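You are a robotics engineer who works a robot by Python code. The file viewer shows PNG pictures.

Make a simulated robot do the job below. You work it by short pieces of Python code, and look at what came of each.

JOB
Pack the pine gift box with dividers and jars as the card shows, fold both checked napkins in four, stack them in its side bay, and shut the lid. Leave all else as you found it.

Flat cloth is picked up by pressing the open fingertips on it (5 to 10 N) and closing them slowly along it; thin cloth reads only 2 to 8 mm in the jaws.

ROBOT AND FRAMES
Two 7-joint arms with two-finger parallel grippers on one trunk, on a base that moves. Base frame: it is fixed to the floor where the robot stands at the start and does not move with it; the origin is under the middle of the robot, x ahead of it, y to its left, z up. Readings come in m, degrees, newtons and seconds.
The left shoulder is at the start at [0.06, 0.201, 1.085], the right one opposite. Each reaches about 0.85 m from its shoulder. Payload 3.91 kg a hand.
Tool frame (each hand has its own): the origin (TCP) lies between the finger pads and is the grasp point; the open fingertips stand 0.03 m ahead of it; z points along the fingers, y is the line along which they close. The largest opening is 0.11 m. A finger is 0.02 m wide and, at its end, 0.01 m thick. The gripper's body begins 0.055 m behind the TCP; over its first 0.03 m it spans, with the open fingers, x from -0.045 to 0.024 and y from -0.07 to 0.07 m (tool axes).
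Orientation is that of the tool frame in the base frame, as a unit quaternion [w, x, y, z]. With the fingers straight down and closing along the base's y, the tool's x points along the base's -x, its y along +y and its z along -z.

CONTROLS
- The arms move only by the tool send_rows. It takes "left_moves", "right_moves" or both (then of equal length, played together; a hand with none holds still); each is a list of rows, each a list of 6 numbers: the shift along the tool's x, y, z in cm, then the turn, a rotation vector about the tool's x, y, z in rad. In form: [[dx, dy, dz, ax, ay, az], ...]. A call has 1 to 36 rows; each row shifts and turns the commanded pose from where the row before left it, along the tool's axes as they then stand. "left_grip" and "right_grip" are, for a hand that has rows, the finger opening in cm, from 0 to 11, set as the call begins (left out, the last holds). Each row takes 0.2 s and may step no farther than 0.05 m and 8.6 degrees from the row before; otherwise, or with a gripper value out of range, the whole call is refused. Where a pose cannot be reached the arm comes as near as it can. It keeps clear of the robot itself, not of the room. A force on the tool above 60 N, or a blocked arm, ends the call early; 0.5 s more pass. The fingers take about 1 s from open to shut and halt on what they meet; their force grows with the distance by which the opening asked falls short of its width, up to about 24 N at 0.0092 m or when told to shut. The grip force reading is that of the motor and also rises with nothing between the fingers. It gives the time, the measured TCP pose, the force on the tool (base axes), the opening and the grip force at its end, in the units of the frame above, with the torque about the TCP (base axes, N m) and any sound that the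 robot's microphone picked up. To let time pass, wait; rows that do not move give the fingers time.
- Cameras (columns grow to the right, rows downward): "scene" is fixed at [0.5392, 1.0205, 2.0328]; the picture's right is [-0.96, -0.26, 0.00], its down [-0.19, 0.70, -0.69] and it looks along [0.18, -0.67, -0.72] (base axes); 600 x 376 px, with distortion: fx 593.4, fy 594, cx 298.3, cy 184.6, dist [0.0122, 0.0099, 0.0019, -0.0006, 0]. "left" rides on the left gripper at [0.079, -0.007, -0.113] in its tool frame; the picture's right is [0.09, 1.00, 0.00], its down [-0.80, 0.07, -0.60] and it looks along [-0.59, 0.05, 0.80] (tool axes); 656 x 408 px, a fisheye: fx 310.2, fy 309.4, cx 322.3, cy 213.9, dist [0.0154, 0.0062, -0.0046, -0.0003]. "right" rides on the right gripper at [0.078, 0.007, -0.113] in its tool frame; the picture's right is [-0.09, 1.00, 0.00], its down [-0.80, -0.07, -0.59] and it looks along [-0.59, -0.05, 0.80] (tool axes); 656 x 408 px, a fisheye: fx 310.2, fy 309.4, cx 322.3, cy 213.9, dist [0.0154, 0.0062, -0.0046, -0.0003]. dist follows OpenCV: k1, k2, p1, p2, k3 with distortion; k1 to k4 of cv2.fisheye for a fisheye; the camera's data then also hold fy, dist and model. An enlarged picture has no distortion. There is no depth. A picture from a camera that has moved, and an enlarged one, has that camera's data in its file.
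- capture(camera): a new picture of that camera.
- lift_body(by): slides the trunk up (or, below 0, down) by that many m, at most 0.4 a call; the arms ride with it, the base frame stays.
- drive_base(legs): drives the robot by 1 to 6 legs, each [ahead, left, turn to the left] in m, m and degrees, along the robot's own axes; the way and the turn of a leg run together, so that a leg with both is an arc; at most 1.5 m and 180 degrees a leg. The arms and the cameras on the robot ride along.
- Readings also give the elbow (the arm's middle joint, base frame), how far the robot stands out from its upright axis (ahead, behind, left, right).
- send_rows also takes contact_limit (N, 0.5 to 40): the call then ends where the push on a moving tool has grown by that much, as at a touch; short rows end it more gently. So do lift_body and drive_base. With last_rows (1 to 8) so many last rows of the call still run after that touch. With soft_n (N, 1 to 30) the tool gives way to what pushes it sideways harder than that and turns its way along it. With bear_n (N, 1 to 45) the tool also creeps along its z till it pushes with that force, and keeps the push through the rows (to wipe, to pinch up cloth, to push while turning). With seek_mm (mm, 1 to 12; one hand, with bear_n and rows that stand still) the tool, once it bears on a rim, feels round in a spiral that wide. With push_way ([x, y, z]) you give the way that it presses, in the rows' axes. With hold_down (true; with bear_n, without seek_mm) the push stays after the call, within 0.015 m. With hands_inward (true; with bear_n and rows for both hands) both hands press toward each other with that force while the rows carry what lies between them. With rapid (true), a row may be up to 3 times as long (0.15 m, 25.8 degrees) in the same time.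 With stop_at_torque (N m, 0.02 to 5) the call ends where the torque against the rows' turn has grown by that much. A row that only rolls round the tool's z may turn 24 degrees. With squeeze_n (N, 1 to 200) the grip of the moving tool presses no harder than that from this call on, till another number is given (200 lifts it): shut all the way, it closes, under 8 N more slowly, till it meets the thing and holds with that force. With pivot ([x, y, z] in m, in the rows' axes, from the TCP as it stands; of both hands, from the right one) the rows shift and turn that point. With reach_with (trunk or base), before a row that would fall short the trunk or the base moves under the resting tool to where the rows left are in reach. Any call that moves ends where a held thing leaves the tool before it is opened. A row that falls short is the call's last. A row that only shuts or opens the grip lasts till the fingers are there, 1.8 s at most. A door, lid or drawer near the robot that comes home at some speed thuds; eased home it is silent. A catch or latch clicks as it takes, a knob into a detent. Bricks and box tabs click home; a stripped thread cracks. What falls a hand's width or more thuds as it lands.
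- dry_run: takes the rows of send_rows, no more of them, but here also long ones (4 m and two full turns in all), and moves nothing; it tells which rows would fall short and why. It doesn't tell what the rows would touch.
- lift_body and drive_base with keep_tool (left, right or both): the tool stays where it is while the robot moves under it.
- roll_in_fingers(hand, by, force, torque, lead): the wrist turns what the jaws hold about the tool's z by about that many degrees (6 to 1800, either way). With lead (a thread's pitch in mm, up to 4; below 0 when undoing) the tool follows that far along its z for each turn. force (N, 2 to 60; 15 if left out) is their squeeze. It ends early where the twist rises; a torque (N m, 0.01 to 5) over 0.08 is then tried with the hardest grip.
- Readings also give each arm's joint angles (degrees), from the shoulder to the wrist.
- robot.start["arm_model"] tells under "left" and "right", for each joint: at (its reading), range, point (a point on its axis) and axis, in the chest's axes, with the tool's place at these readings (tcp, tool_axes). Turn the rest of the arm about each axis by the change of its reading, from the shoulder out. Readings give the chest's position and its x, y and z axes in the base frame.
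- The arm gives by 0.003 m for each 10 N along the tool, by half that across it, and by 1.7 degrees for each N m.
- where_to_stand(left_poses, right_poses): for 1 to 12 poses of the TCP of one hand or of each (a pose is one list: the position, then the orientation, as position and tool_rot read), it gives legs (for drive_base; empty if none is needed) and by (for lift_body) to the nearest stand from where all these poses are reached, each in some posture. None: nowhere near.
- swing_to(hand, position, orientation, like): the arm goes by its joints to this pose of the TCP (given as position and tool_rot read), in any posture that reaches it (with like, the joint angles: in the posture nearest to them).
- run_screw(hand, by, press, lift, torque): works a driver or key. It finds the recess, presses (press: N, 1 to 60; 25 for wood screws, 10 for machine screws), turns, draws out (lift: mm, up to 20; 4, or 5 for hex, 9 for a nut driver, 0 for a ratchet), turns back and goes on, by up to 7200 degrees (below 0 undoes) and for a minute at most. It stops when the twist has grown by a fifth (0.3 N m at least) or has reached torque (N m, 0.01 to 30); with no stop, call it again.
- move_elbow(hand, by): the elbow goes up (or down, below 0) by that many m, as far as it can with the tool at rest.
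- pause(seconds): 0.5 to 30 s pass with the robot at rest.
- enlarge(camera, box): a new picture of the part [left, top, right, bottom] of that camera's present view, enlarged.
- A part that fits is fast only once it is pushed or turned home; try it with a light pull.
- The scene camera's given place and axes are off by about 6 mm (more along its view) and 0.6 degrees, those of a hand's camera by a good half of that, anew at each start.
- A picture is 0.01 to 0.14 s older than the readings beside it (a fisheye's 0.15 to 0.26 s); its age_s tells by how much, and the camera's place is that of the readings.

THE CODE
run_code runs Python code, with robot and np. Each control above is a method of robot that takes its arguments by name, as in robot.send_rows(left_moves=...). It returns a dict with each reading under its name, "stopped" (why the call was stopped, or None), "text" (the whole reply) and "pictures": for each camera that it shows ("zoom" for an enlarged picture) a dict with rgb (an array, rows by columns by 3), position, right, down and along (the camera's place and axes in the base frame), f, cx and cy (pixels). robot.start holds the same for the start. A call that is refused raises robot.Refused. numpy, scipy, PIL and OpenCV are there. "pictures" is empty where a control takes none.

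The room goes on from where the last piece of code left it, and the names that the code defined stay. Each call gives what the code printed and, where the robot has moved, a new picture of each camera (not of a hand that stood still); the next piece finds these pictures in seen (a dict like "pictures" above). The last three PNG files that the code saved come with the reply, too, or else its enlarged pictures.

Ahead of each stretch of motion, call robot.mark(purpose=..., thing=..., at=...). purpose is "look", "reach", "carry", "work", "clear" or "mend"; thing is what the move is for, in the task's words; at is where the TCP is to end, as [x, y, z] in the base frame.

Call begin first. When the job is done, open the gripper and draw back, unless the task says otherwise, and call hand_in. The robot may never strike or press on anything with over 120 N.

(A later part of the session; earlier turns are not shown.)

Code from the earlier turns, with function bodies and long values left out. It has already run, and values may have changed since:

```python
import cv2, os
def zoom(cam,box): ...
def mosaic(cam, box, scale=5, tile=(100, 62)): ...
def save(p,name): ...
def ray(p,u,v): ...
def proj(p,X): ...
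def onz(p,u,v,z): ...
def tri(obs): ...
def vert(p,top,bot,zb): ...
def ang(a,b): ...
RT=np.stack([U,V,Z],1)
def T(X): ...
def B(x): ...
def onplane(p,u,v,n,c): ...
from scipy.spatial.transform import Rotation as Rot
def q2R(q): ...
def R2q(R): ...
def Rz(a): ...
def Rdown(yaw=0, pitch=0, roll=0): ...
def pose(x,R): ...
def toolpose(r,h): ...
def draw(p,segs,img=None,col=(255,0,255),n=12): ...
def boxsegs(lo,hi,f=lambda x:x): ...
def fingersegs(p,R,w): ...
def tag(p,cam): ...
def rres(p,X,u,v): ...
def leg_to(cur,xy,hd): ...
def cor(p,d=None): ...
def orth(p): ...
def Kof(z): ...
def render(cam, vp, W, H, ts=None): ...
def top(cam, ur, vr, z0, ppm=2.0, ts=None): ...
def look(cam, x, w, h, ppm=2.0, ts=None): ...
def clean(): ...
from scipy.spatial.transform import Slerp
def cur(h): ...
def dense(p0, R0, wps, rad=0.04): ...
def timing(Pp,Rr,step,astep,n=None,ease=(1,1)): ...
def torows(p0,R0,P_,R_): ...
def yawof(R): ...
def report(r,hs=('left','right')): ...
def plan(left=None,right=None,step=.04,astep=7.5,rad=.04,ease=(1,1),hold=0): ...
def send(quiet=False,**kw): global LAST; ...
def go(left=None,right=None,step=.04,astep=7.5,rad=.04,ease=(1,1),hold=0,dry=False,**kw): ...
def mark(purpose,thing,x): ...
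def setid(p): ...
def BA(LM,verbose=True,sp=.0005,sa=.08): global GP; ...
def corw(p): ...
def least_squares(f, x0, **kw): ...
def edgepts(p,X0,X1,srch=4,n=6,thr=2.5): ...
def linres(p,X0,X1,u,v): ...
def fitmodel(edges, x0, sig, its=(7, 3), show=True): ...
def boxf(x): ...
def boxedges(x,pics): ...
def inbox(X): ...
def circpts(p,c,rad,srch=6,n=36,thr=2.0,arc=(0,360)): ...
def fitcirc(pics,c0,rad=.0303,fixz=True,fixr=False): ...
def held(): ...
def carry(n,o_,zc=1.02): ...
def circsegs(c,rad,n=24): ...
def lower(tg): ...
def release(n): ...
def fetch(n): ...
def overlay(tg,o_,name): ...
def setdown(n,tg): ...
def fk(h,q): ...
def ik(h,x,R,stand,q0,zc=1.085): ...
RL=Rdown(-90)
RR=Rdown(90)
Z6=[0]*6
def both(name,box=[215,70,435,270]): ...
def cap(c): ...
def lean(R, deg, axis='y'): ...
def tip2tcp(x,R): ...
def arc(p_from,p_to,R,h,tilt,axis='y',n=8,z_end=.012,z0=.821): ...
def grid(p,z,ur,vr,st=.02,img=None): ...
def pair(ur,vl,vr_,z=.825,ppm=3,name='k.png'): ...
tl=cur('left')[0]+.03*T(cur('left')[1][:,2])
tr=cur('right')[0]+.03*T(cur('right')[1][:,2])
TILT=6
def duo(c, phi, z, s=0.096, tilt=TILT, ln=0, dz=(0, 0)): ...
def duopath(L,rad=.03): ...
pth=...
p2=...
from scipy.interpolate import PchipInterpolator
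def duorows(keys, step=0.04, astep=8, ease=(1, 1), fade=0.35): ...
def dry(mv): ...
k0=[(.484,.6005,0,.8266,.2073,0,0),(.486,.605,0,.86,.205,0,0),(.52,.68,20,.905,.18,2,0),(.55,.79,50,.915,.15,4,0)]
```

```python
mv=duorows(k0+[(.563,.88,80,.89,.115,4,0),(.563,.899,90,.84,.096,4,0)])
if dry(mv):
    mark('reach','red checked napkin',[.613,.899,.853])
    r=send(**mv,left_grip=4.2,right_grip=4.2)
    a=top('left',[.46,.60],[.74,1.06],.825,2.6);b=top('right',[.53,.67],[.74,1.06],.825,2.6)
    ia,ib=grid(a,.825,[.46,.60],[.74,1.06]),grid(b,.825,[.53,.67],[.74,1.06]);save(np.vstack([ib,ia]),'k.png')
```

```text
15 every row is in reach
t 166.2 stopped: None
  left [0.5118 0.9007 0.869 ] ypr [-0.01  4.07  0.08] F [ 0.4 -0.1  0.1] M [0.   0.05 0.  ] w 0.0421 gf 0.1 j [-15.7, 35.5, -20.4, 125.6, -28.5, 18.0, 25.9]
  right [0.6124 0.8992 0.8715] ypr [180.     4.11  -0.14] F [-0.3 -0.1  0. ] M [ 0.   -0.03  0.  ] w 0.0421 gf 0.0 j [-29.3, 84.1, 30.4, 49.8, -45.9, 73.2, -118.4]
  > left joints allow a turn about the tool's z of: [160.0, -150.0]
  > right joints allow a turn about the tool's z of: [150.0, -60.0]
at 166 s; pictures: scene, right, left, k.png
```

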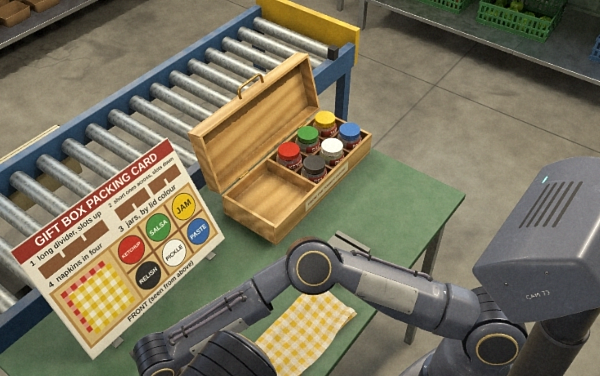

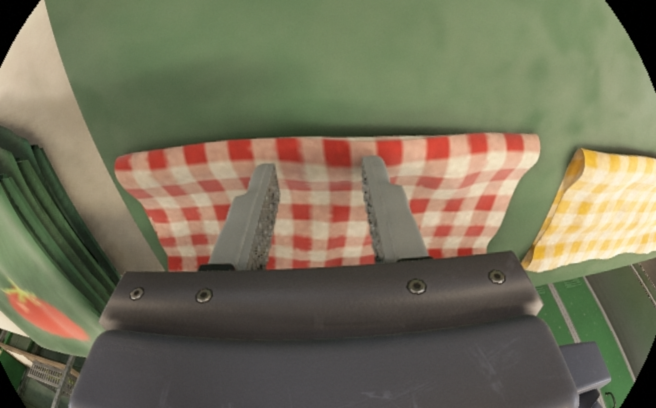

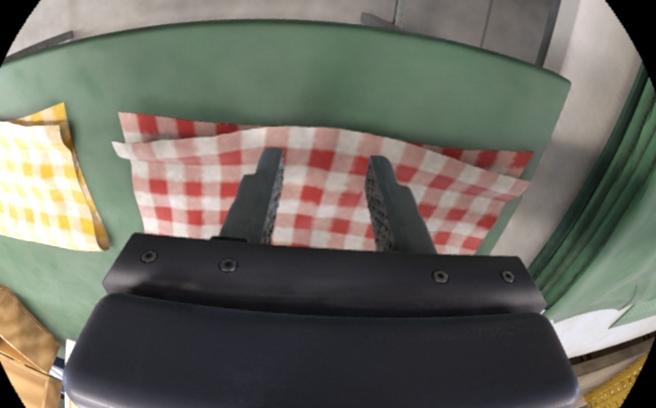

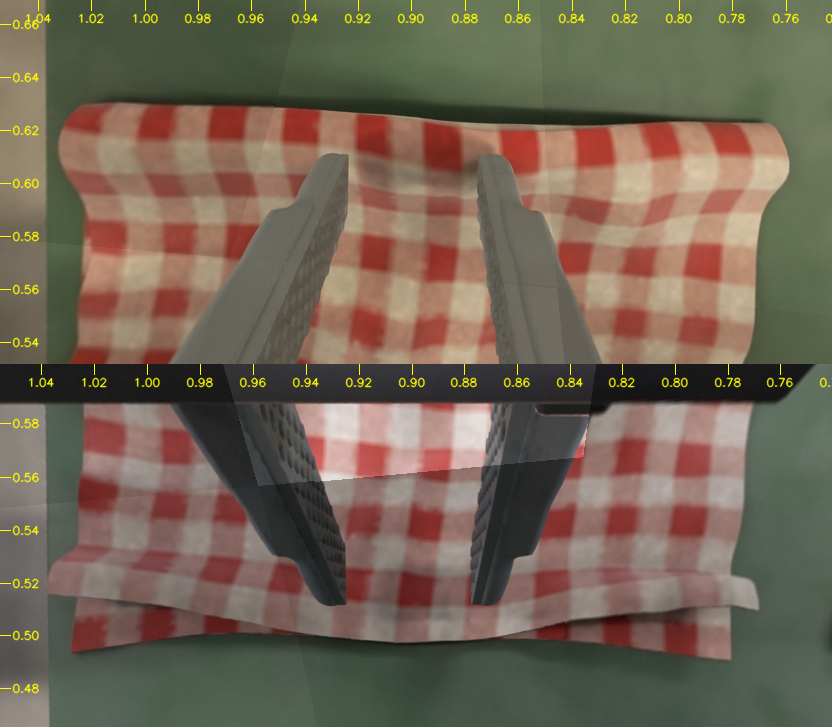

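```python
mark('work','red checked napkin',[.613,.899,.852])
_,Rl=cur('left');_,Rr=cur('right')
mv=plan(left=[([.514,.8997,.8555],Rl)],right=[([.613,.8987,.8555],Rr)],step=.008,hold=7)
r=send(**mv,bear_n=7)
both('p0.png',[215,60,435,280]);
if min(r['left_ft_force'][2],r['right_ft_force'][2])>3:
    r=send(left_moves=[Z6]*6,right_moves=[Z6]*6,bear_n=7,left_grip=0,right_grip=0,squeeze_n=20)
    both('p.png',[245,70,405,230]);
```

```text
t 168.6 stopped: None
  left [0.5141 0.8991 0.8522] ypr [-0.01  3.96  0.06] F [-0.9  0.2  8.7] M [-0.04  0.17 -0.01] w 0.0421 gf 0.1 j [-15.1, 39.2, -20.7, 124.7, -28.6, 15.2, 26.3]
  right [0.6127 0.8986 0.852 ] ypr [179.99   3.87  -0.07] F [-0.3  1.   6.8] M [-0.04 -0.1   0.01] w 0.0421 gf 0.0 j [-28.9, 85.9, 29.6, 49.6, -46.4, 71.2, -118.4]
  > left joints allow a turn about the tool's z of: [160.0, -150.0]
  > right joints allow a turn about the tool's z of: [150.0, -60.0]
t 171.4 stopped: None
  left [0.5151 0.8988 0.8522] ypr [-0.02  4.16  0.22] F [0.7 1.2 8.3] M [ 0.02  0.08 -0.03] w 0.0101 gf 18.3 j [-15.4, 39.3, -20.9, 124.7, -28.7, 15.0, 26.4]
  right [0.613  0.8981 0.8519] ypr [179.88   3.53  -0.13] F [ 0.1 -0.8  6.7] M [-0.02 -0.08 -0.02] w 0.0029 gf 20.5 j [-28.9, 85.6, 29.4, 50.1, -46.6, 70.8, -118.0]
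  > left joints allow a turn about the tool's z of: [160.0, -150.0]
  > right joints allow a turn about the tool's z of: [150.0, -60.0]
at 171 s; pictures: scene, right, left, p0.png, p.png
```

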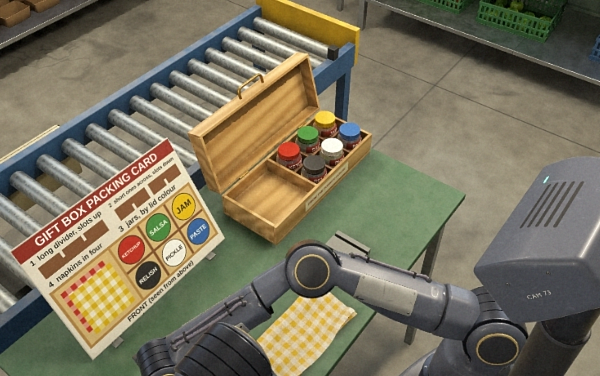

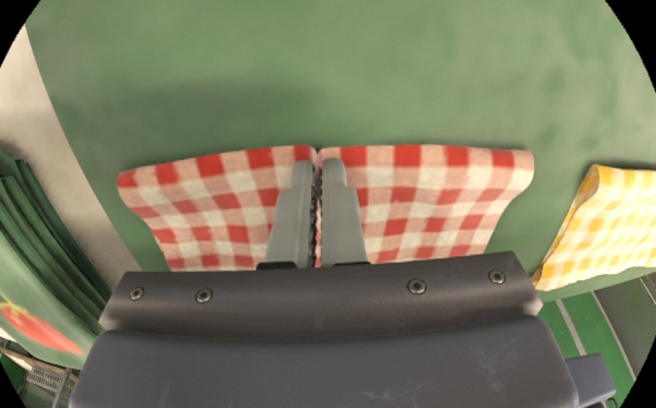

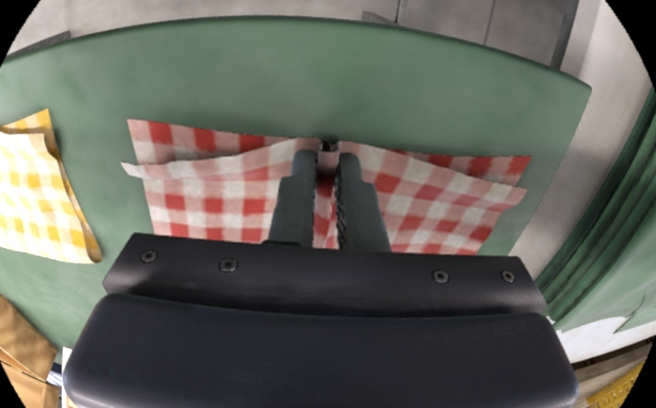

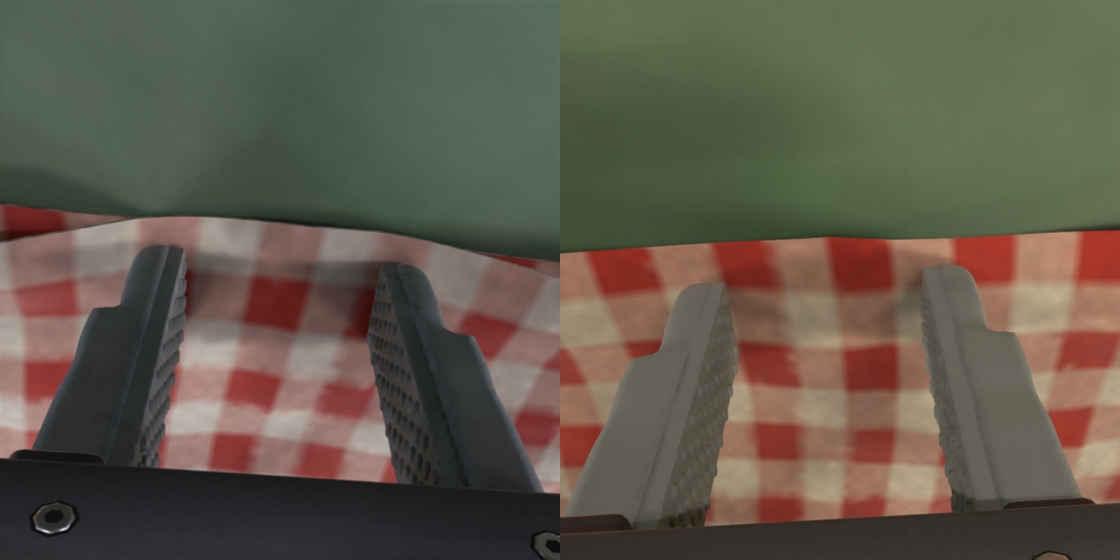

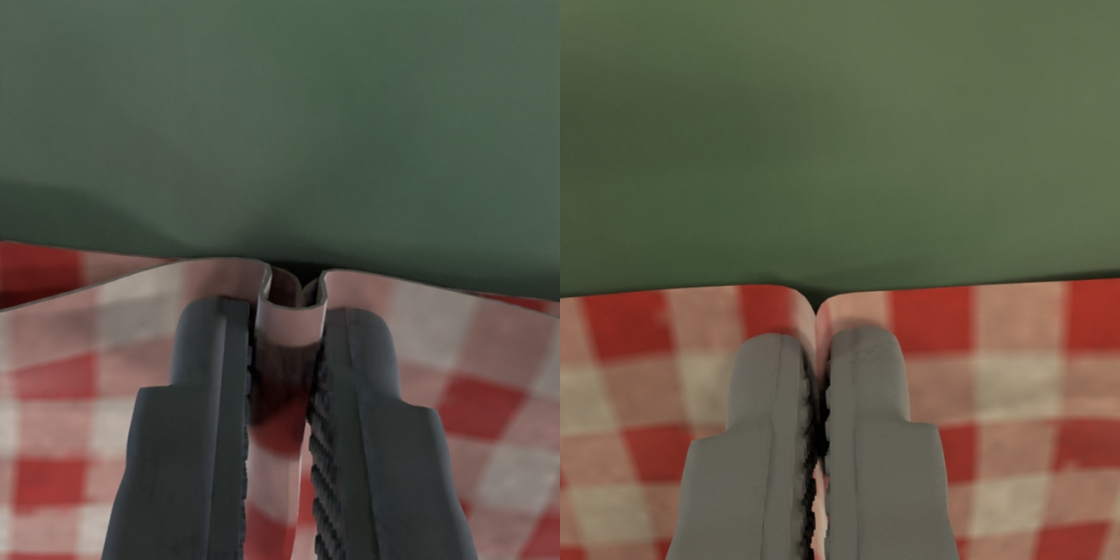

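```python
a=top('left',[.46,.58],[.74,1.06],.825,2.6);b=top('right',[.54,.66],[.74,1.06],.825,2.6)
ia,ib=grid(a,.825,[.46,.58],[.74,1.06]),grid(b,.825,[.54,.66],[.74,1.06]);save(np.vstack([ib,ia]),'k.png')
z=zoom('left',[290,120,365,195]);im=np.clip((z['rgb']/255.)**.6*255,0,255).astype(np.uint8);save(im,'p.png')
```

```text
at 171 s; pictures: k.png, p.png
```

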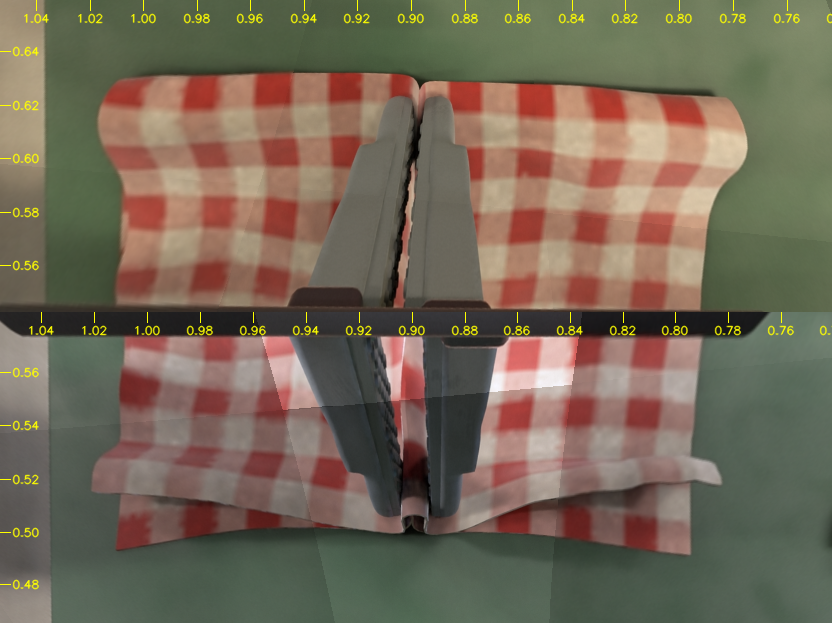

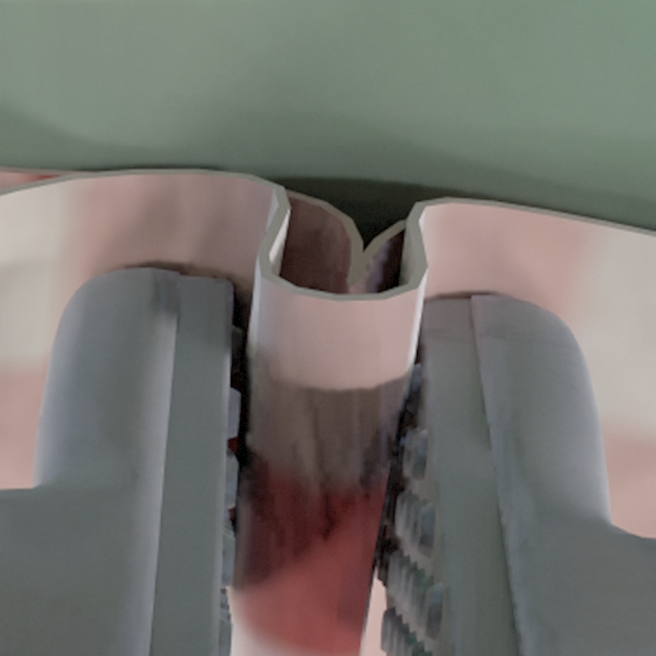

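```python
r=send(left_moves=[[0,0,-.15,0,0,0]]+[Z6]*4,right_moves=[[0,0,-.12,0,0,0]]+[Z6]*4,left_grip=0,right_grip=0,squeeze_n=200)
def near(h='left',name='p.png'):
    z=zoom(h,[280,115,370,205]);im=np.clip((z['rgb']/255.)**.6*255,0,255).astype(np.uint8);save(cv2.resize(im,(450,450),interpolation=cv2.INTER_AREA),name)
near()
```

```text
t 172.5 stopped: None
  left [0.5145 0.8988 0.8524] ypr [-0.02  4.16  0.22] F [ 1.1 -0.1  2.1] M [ 0.05  0.04 -0.01] w 0.0101 gf 17.2 j [-15.4, 39.1, -21.0, 124.8, -28.7, 15.0, 26.4]
  right [0.613  0.8981 0.8519] ypr [179.88   3.53  -0.13] F [-0.1 -0.8  6.6] M [-0.02 -0.07 -0.02] w 0.0029 gf 20.3 j [-28.9, 85.6, 29.4, 50.2, -46.6, 70.8, -118.0]
  > left joints allow a turn about the tool's z of: [160.0, -150.0]
  > right joints allow a turn about the tool's z of: [150.0, -60.0]
at 173 s; pictures: scene, p.png
```

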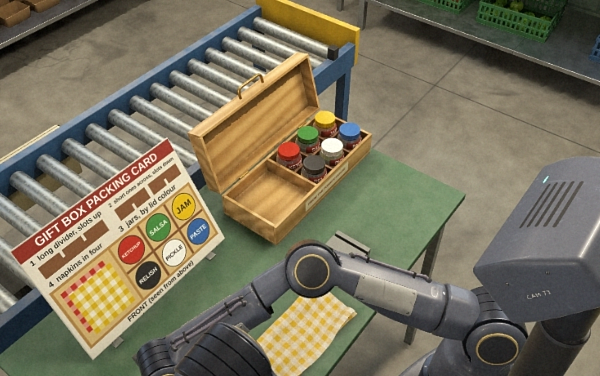

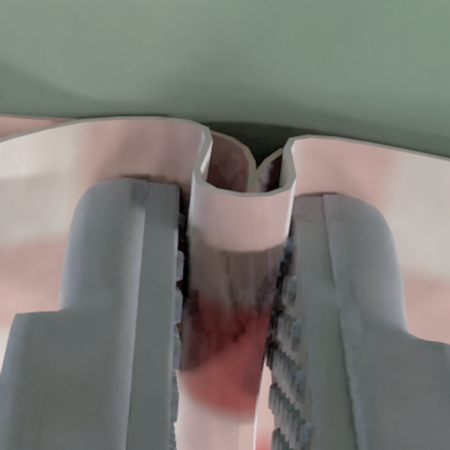

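```python
mark('mend','red checked napkin',[.5145,.904,.852])
send(left_moves=[Z6],left_grip=1.35,quiet=True)
send(left_moves=[[0,0,-.4,0,0,0],[0,0,-.35,0,0,0]],quiet=True)
r=send(left_moves=[[0,.25,0,0,0,0],[0,.25,0,0,0,0]],left_grip=2.2)
near(name='p0.png')
a=top('left',[.46,.58],[.74,1.06],.825,2.6);save(grid(a,.825,[.46,.58],[.74,1.06]),'k.png')
```

```text
t 175.5 stopped: None
  left [0.5144 0.9036 0.8593] ypr [-0.01  4.09 -0.03] F [ 0.2 -0.  -0.3] M [-0.01  0.04 -0.01] w 0.0221 gf 0.0 j [-14.4, 37.4, -20.4, 124.9, -28.6, 16.5, 25.2]
  > left joints allow a turn about the tool's z of: [160.0, -140.0]
at 176 s; pictures: scene, left, p0.png, k.png
```

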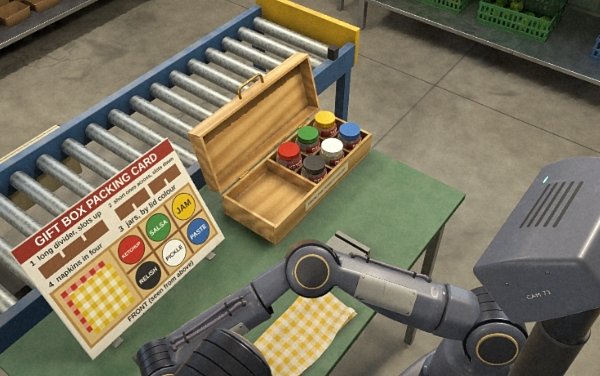

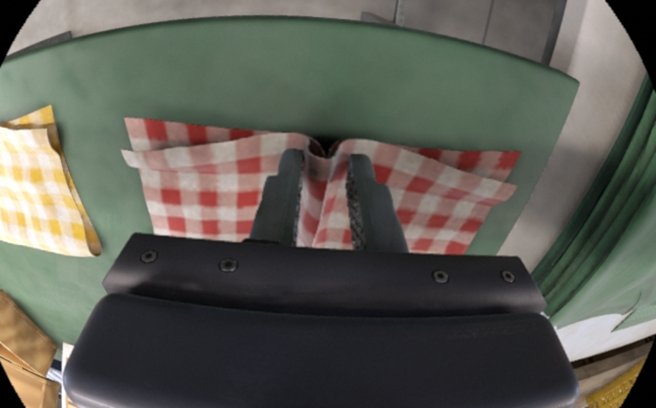

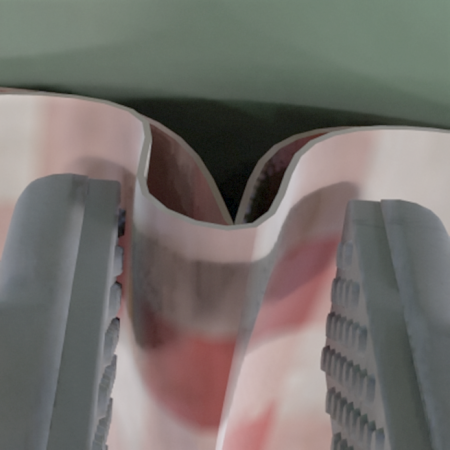

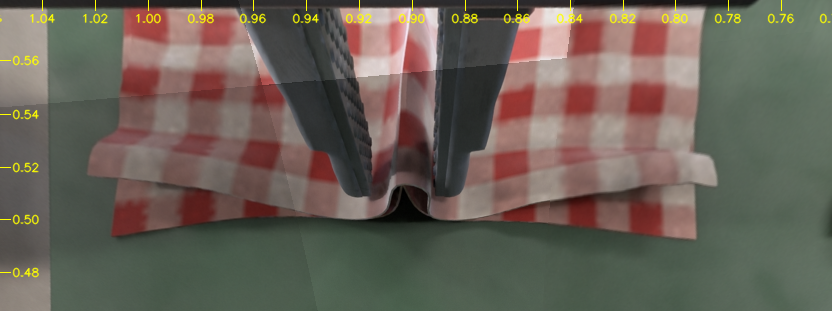

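```python
r=send(left_moves=[[0,-.05,.35,0,0,0],[0,0,.25,0,0,0]]+[Z6]*5,bear_n=6)
if r['left_ft_force'][2]>2.5:
    r=send(left_moves=[Z6]*4,bear_n=6,left_grip=0,squeeze_n=22)
near()
a=top('left',[.46,.58],[.74,1.06],.825,2.6);save(grid(a,.825,[.46,.58],[.74,1.06]),'k.png')
```

```text
t 177.1 stopped: None
  left [0.5148 0.9029 0.8522] ypr [-0.01  3.96  0.06] F [-0.2 -0.3  5.9] M [0.04 0.14 0.  ] w 0.022 gf 0.0 j [-14.2, 38.9, -20.6, 124.6, -28.6, 15.3, 25.4]
  > left joints allow a turn about the tool's z of: [160.0, -140.0]
t 178.9 stopped: None
  left [0.515  0.9036 0.8523] ypr [ 0.11  4.11 -0.15] F [-0.2  0.1  6. ] M [ 0.07  0.12 -0.01] w 0.0099 gf 21.9 j [-13.8, 38.7, -20.3, 124.6, -28.5, 15.1, 25.2]
  > left joints allow a turn about the tool's z of: [160.0, -140.0]
at 179 s; pictures: scene, left, p.png, k.png
```

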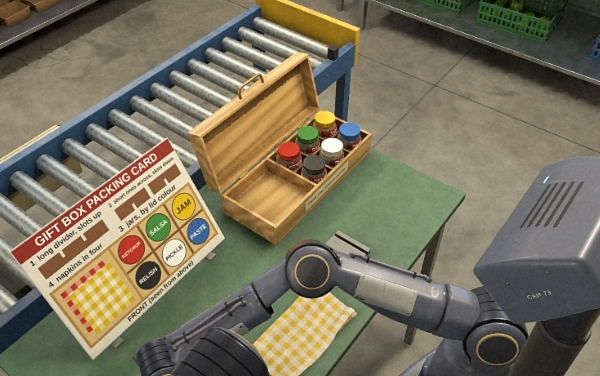

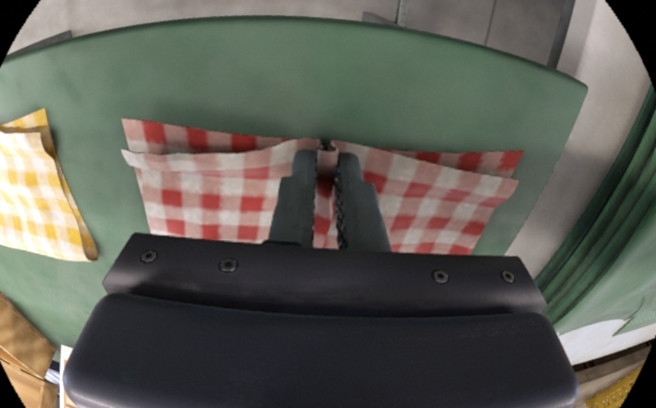

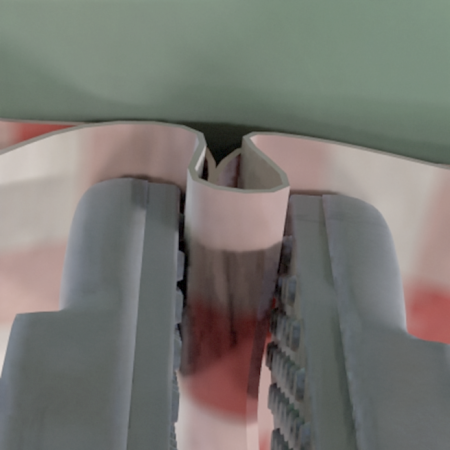

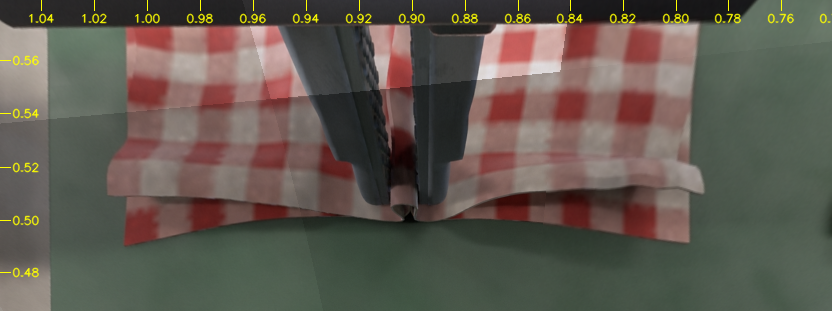

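```python
r=send(left_moves=[Z6]*4,bear_n=6,left_grip=3.8)
z=zoom('left',[255,95,395,215]);im=np.clip((z['rgb']/255.)**.6*255,0,255).astype(np.uint8);save(im,'p.png')
a=top('left',[.46,.58],[.74,1.06],.825,2.6);save(grid(a,.825,[.46,.58],[.74,1.06]),'k.png')
```

```text
t 180.1 stopped: None
  left [0.515  0.9028 0.8523] ypr [ 0.13  4.   -0.17] F [ 0.1 -0.4  5.2] M [ 0.05  0.12 -0.01] w 0.0378 gf 0.1 j [-13.9, 38.8, -20.3, 124.5, -28.4, 15.3, 25.2]
  > left joints allow a turn about the tool's z of: [160.0, -140.0]
at 180 s; pictures: scene, left, p.png, k.png
```

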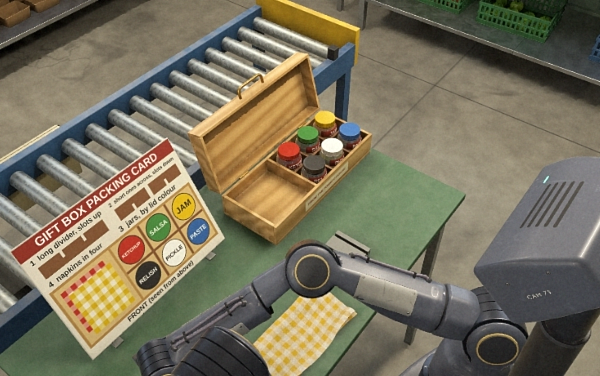

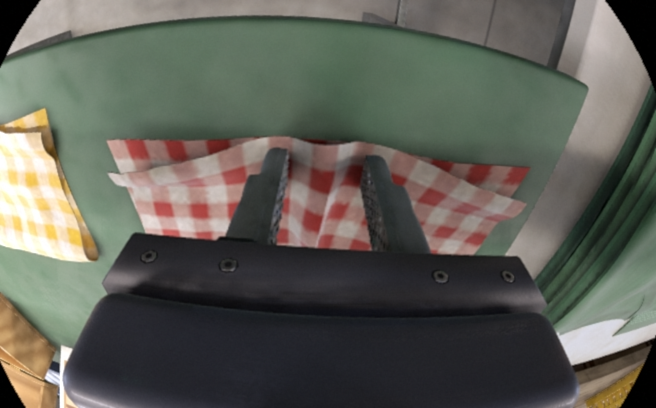

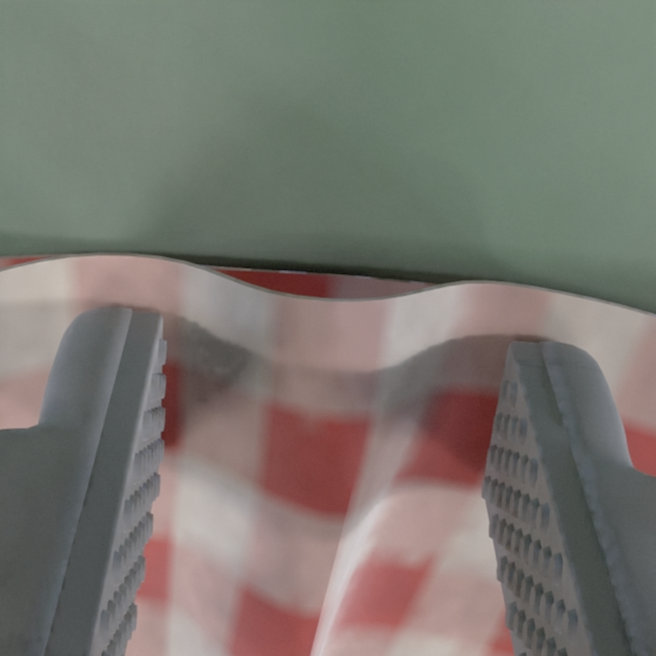

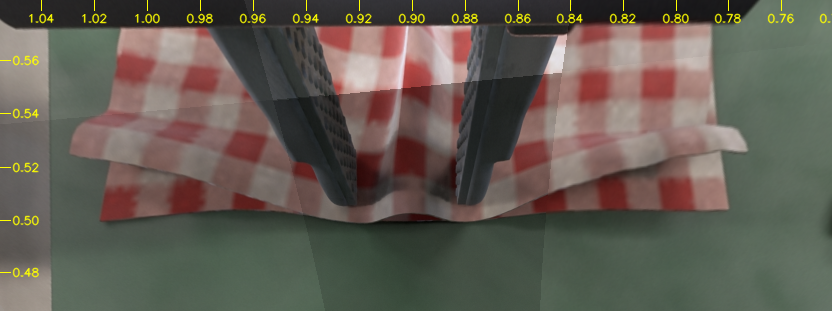

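```python
send(left_moves=[[0,0,-.45,0,0,0],[0,.18,-.25,0,0,0],[0,.22,0,0,0,0],[0,0,.3,0,0,0]],quiet=True)
r=send(left_moves=[[0,0,.2,0,0,0]]+[Z6]*5,bear_n=7)
z=zoom('left',[255,95,395,215]);im=np.clip((z['rgb']/255.)**.6*255,0,255).astype(np.uint8);save(im[150:],'p.png')
```

```text
t 182.7 stopped: None
  left [0.5145 0.9068 0.8522] ypr [ 0.13  4.   -0.17] F [-0.5 -0.1  8.7] M [0.07 0.15 0.  ] w 0.0379 gf 0.2 j [-13.1, 38.5, -20.3, 124.6, -28.5, 15.3, 24.6]
  > left joints allow a turn about the tool's z of: [160.0, -140.0]
at 183 s; pictures: scene, left, p.png
```

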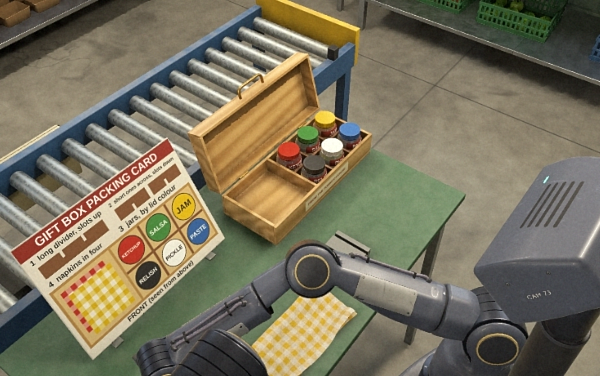

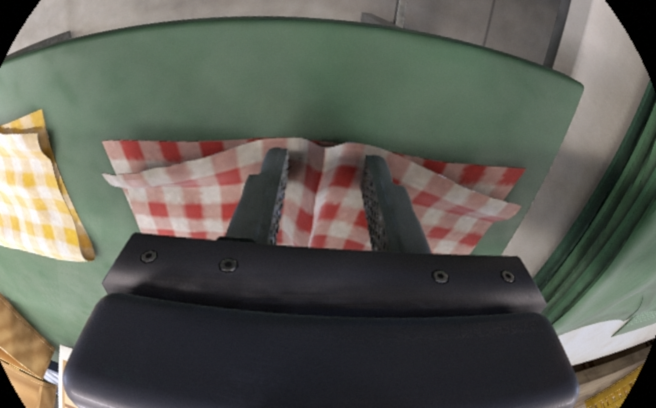

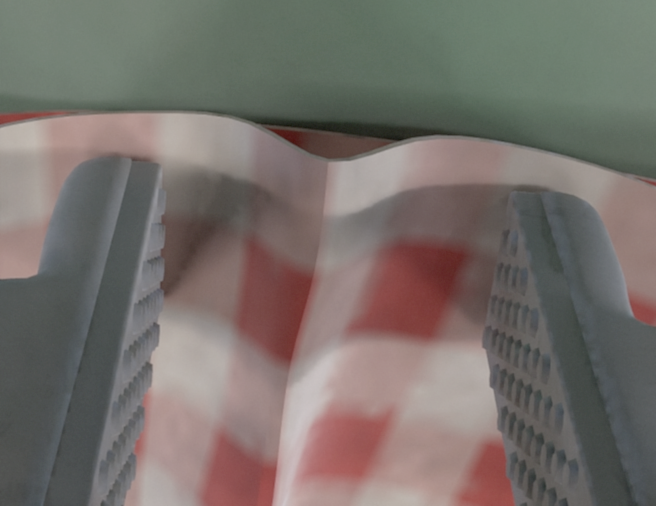

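```python
r=send(left_moves=[Z6]*5,bear_n=7,left_grip=0,squeeze_n=22)
near()
a=top('left',[.46,.58],[.74,1.06],.825,2.6);save(grid(a,.825,[.46,.58],[.74,1.06]),'k.png')
```

```text
t 185.4 stopped: None
  left [0.5154 0.9065 0.8524] ypr [-0.    4.36 -0.21] F [1.  0.7 5.9] M [ 0.05  0.06 -0.03] w 0.0104 gf 21.7 j [-13.4, 38.5, -20.5, 124.7, -28.6, 14.9, 24.6]
  > left joints allow a turn about the tool's z of: [160.0, -140.0]
at 186 s; pictures: scene, left, p.png, k.png
```

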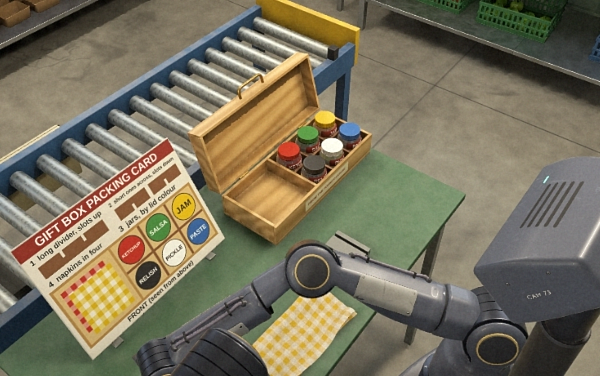

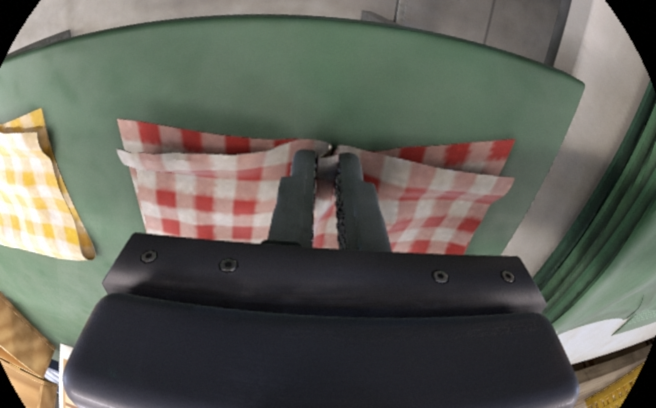

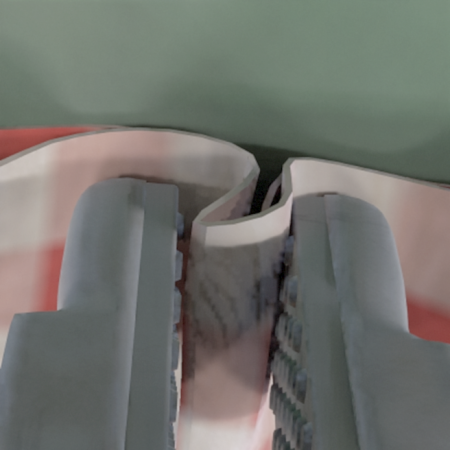

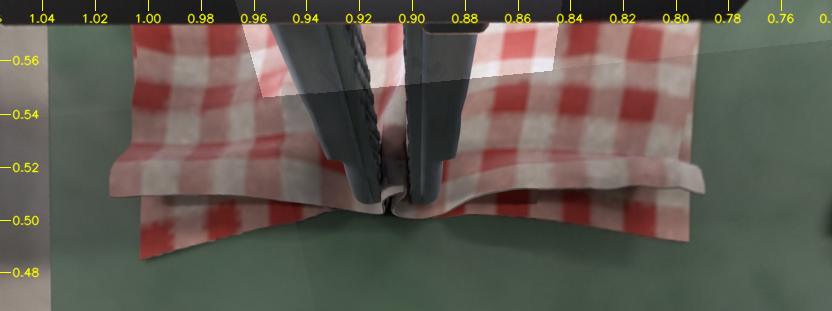

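```python
r=send(left_moves=[Z6]*3,bear_n=6,left_grip=3.7)
def near2(name='p.png',h='left'):
    z=zoom(h,[255,95,395,215]);im=np.clip((z['rgb']/255.)**.6*255,0,255).astype(np.uint8);save(im[170:500],name);return tag(z,h)
near2('p0.png')
send(left_moves=[[0,0,-.45,0,0,0],[0,0,-.3,0,0,0]],quiet=True)
r=send(left_moves=[Z6],left_grip=2.6)
zz=near2()
```

```text
t 187.3 stopped: None
  left [0.5148 0.9072 0.8523] ypr [ 0.11  4.23 -0.12] F [-0.1 -1.   5.2] M [0.08 0.15 0.  ] w 0.0371 gf 0.1 j [-13.3, 38.5, -20.5, 124.7, -28.6, 15.0, 24.6]
  > left joints allow a turn about the tool's z of: [160.0, -140.0]
t 188.8 stopped: None
  left [0.5141 0.9071 0.8582] ypr [ 0.12  4.27 -0.35] F [-0.1 -0.2 -0.1] M [ 0.03 -0.01 -0.01] w 0.0263 gf 0.3 j [-13.4, 37.2, -20.2, 125.0, -28.5, 16.0, 24.3]
  > left joints allow a turn about the tool's z of: [160.0, -140.0]
at 189 s; pictures: scene, left, p0.png, p.png
```

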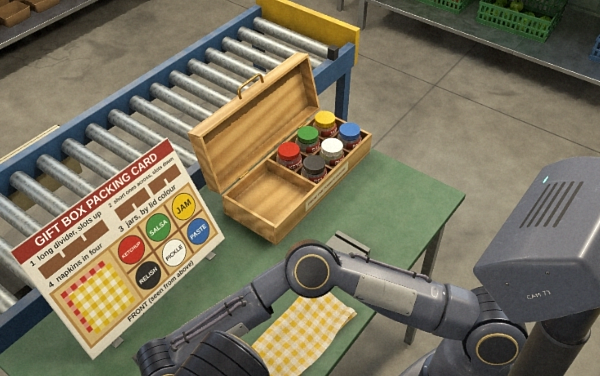

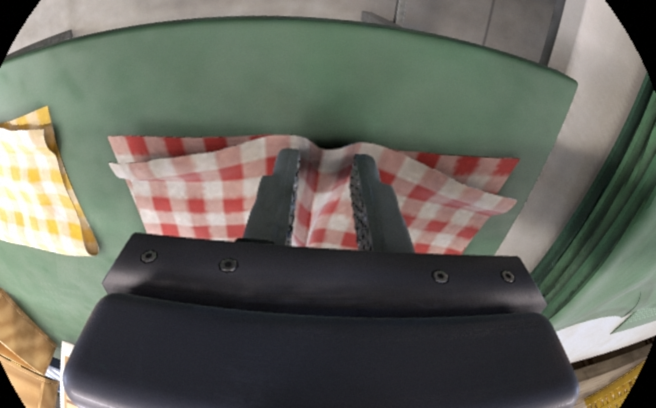

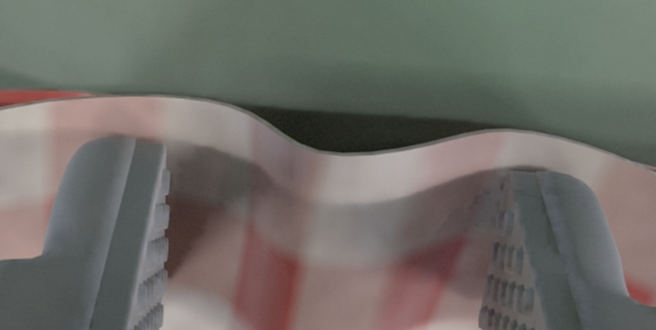

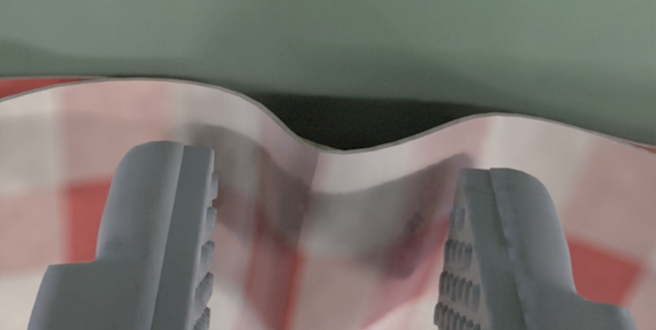

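```python
send(left_moves=[[0,-.08,-.4,0,0,0],[0,-.09,-.15,0,0,0]],quiet=True)
send(left_moves=[Z6],left_grip=2.0,quiet=True)
r=send(left_moves=[[0,0,.5,0,0,0],[0,0,.4,0,0,0]]+[Z6]*6,bear_n=7)
zz=near2()
```

```text
t 191.9 stopped: None
  left [0.5148 0.9056 0.8522] ypr [ 0.11  4.11 -0.15] F [-1.   0.   8.7] M [0.05 0.13 0.01] w 0.0202 gf 0.1 j [-13.4, 38.6, -20.3, 124.6, -28.3, 15.2, 24.5]
  > left joints allow a turn about the tool's z of: [160.0, -140.0]
at 192 s; pictures: scene, left, p.png
```

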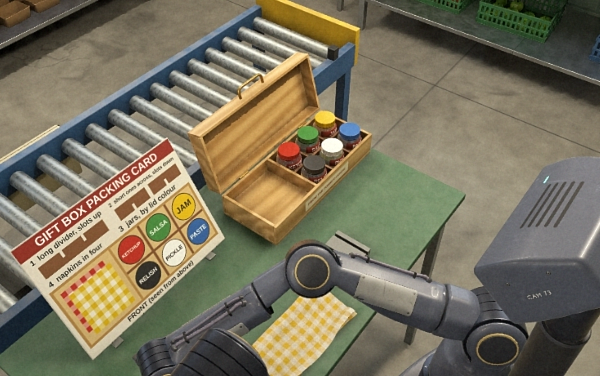

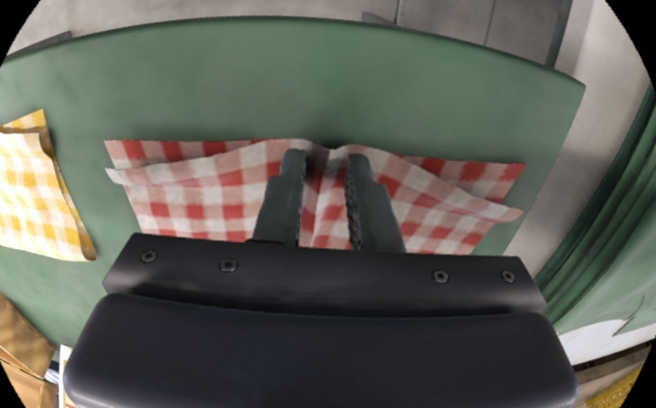

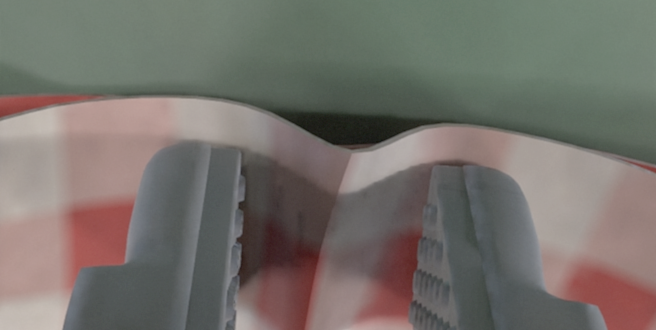

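```python
r=send(left_moves=[Z6]*4,bear_n=7,left_grip=0,squeeze_n=22)
near()
a=top('left',[.46,.58],[.74,1.06],.825,2.6);b=top('right',[.54,.66],[.74,1.06],.825,2.6)
ia,ib=grid(a,.825,[.46,.58],[.74,1.06]),grid(b,.825,[.54,.66],[.74,1.06]);save(np.vstack([ib,ia]),'k.png')
```

```text
t 197.7 stopped: None
  left [0.515  0.9054 0.8522] ypr [ 0.11  4.11 -0.15] F [0.4 0.8 7.8] M [ 0.02  0.05 -0.01] w 0.0025 gf 2.8 j [-13.8, 38.7, -20.6, 124.6, -28.3, 15.1, 24.7]
  > left joints allow a turn about the tool's z of: [160.0, -140.0]
at 198 s; pictures: scene, left, p.png, k.png
```

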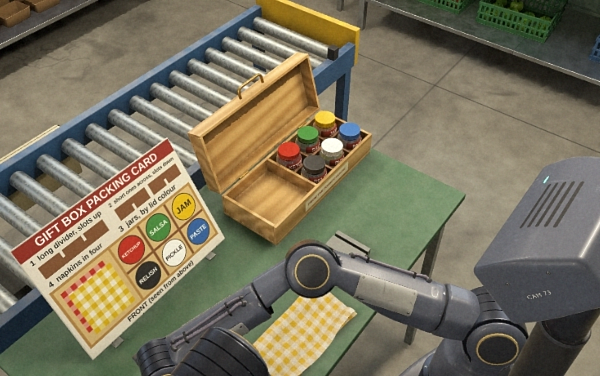

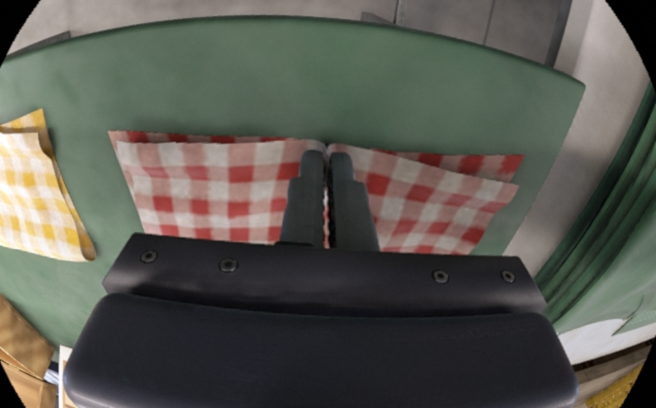

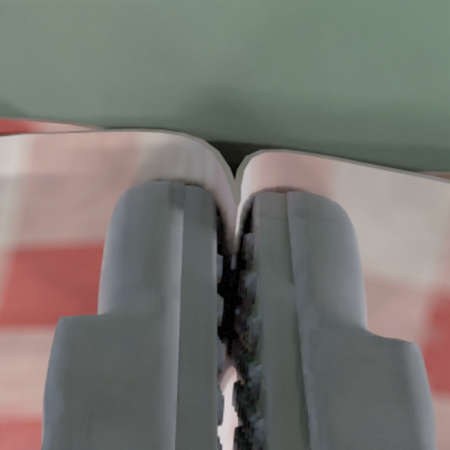

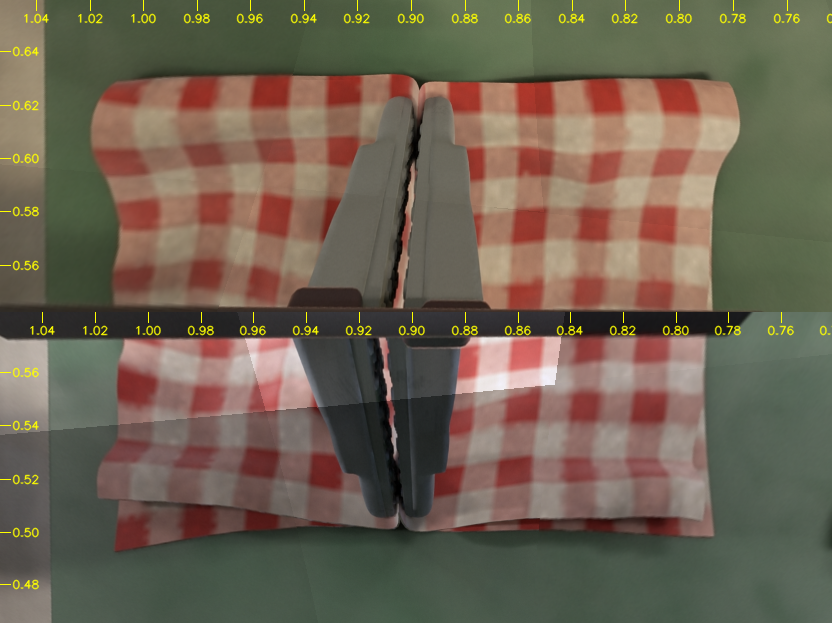

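```python
r=send(left_moves=[Z6]*3,left_grip=0,squeeze_n=200)
print(r['right_gripper_width'],r['right_gripper_force'])
```

```text
t 198.4 stopped: None
  left [0.515  0.9054 0.8522] ypr [ 0.1   4.09 -0.03] F [0.5 0.6 8.2] M [ 0.04  0.08 -0.01] w 0.0025 gf 2.5 j [-13.8, 38.7, -20.7, 124.6, -28.3, 15.1, 24.7]
  > left joints allow a turn about the tool's z of: [160.0, -140.0]
0.0029 20.2
at 198 s; pictures: scene
```

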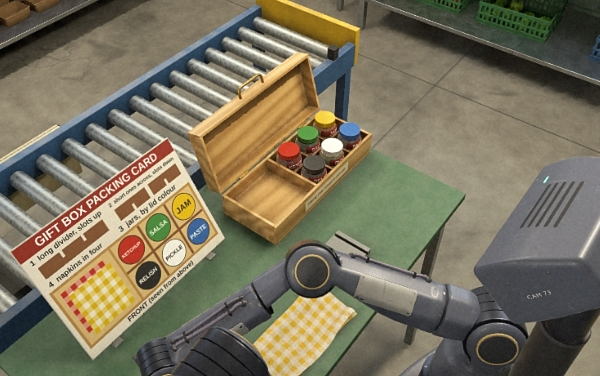

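```python
def tips():
    return [cur(h)[0]+.03*T(cur(h)[1][:,2]) for h in ('left','right')]
def key0(phi,tilt=4,ln=0):
    a,b=tips();c=(a+b)/2;return (c[0],c[1],phi,c[2],float(np.linalg.norm((a-b)[:2])),tilt,ln)
k=key0(90);print(k)
mark('work','red checked napkin',[.613,.90,1.0])
r=send(**duorows([k,(k[0],k[1],89,.857,.0935,4,0)],step=.012,fade=1))
both('p.png',[150,40,500,280]);
```

```text
(np.float64(0.5640891559836543), np.float64(0.9017994189447593), 90, np.float64(0.8221167458697191), 0.09418434134342957, 4, 0)
t 199.9 stopped: None
  left [0.5149 0.903  0.8848] ypr [-0.93  3.89 -0.15] F [ 0.2 -0.  -0.2] M [0.   0.04 0.  ] w 0.0024 gf 2.1 j [-14.7, 32.3, -18.8, 124.9, -27.4, 21.9, 23.0]
  right [0.6129 0.9015 0.8847] ypr [179.4    4.05   0.22] F [-0.2 -0.3  0.4] M [ 0.04 -0.04 -0.02] w 0.0029 gf 20.1 j [-30.1, 83.2, 30.3, 48.8, -44.9, 74.8, -118.2]
  > left joints allow a turn about the tool's z of: [160.0, -150.0]
  > right joints allow a turn about the tool's z of: [150.0, -60.0]
at 200 s; pictures: scene, right, left, p.png
```

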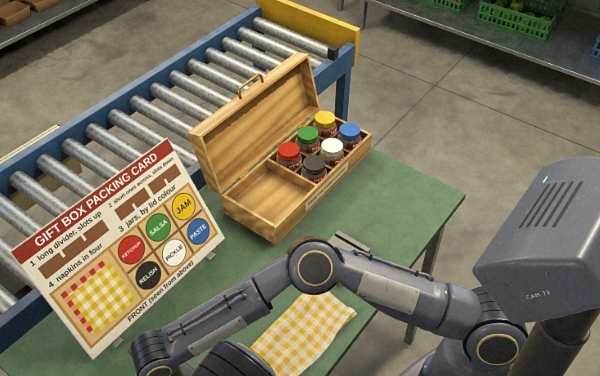

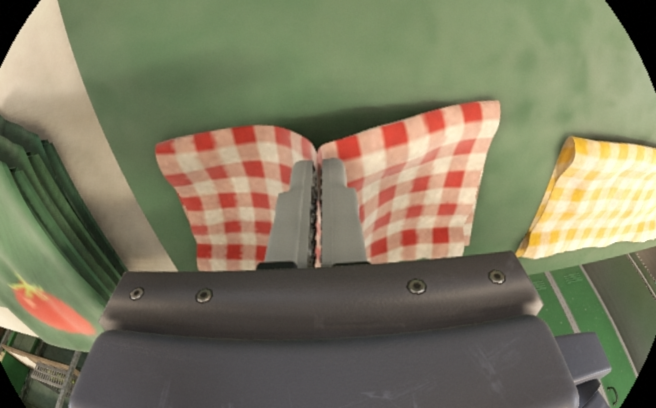

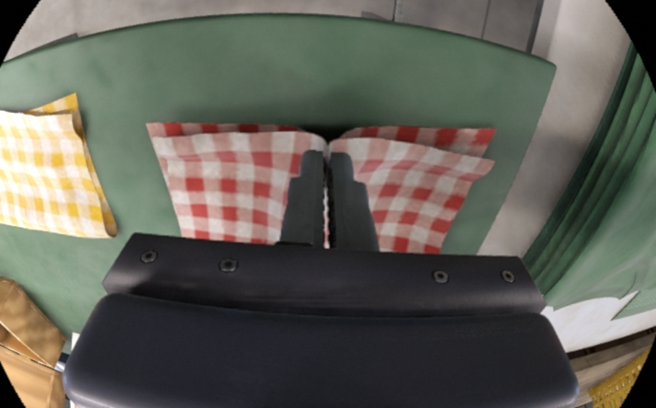

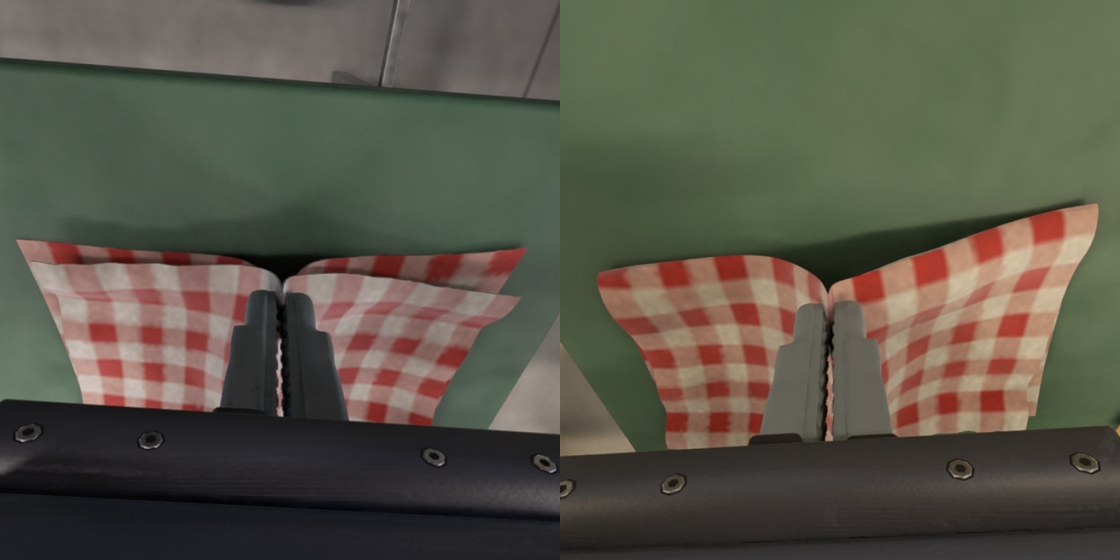

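```python
k=key0(89)
mv=duorows([k,(k[0],k[1],89,.955,.0935,4,0)],step=.02,ease=(1,1))
r=send(**mv)
both('p.png',[200,20,450,250]);
```

```text
t 201.7 stopped: None
  left [0.5151 0.9024 0.9845] ypr [-0.81  4.02 -0.25] F [ 0.1  0.  -0.4] M [-0.01  0.03  0.  ] w 0.0024 gf 2.4 j [-19.0, 15.8, -15.4, 121.5, -23.8, 43.0, 20.3]
  right [0.6126 0.9009 0.9847] ypr [178.94   4.48  -0.15] F [-0.3 -0.3  0. ] M [ 0.04 -0.05 -0.01] w 0.0029 gf 20.1 j [-32.9, 75.7, 32.3, 45.0, -41.3, 85.3, -119.4]
  > left joints allow a turn about the tool's z of: [160.0, -150.0]
  > right joints allow a turn about the tool's z of: [150.0, -50.0]
at 202 s; pictures: scene, right, left, p.png
```

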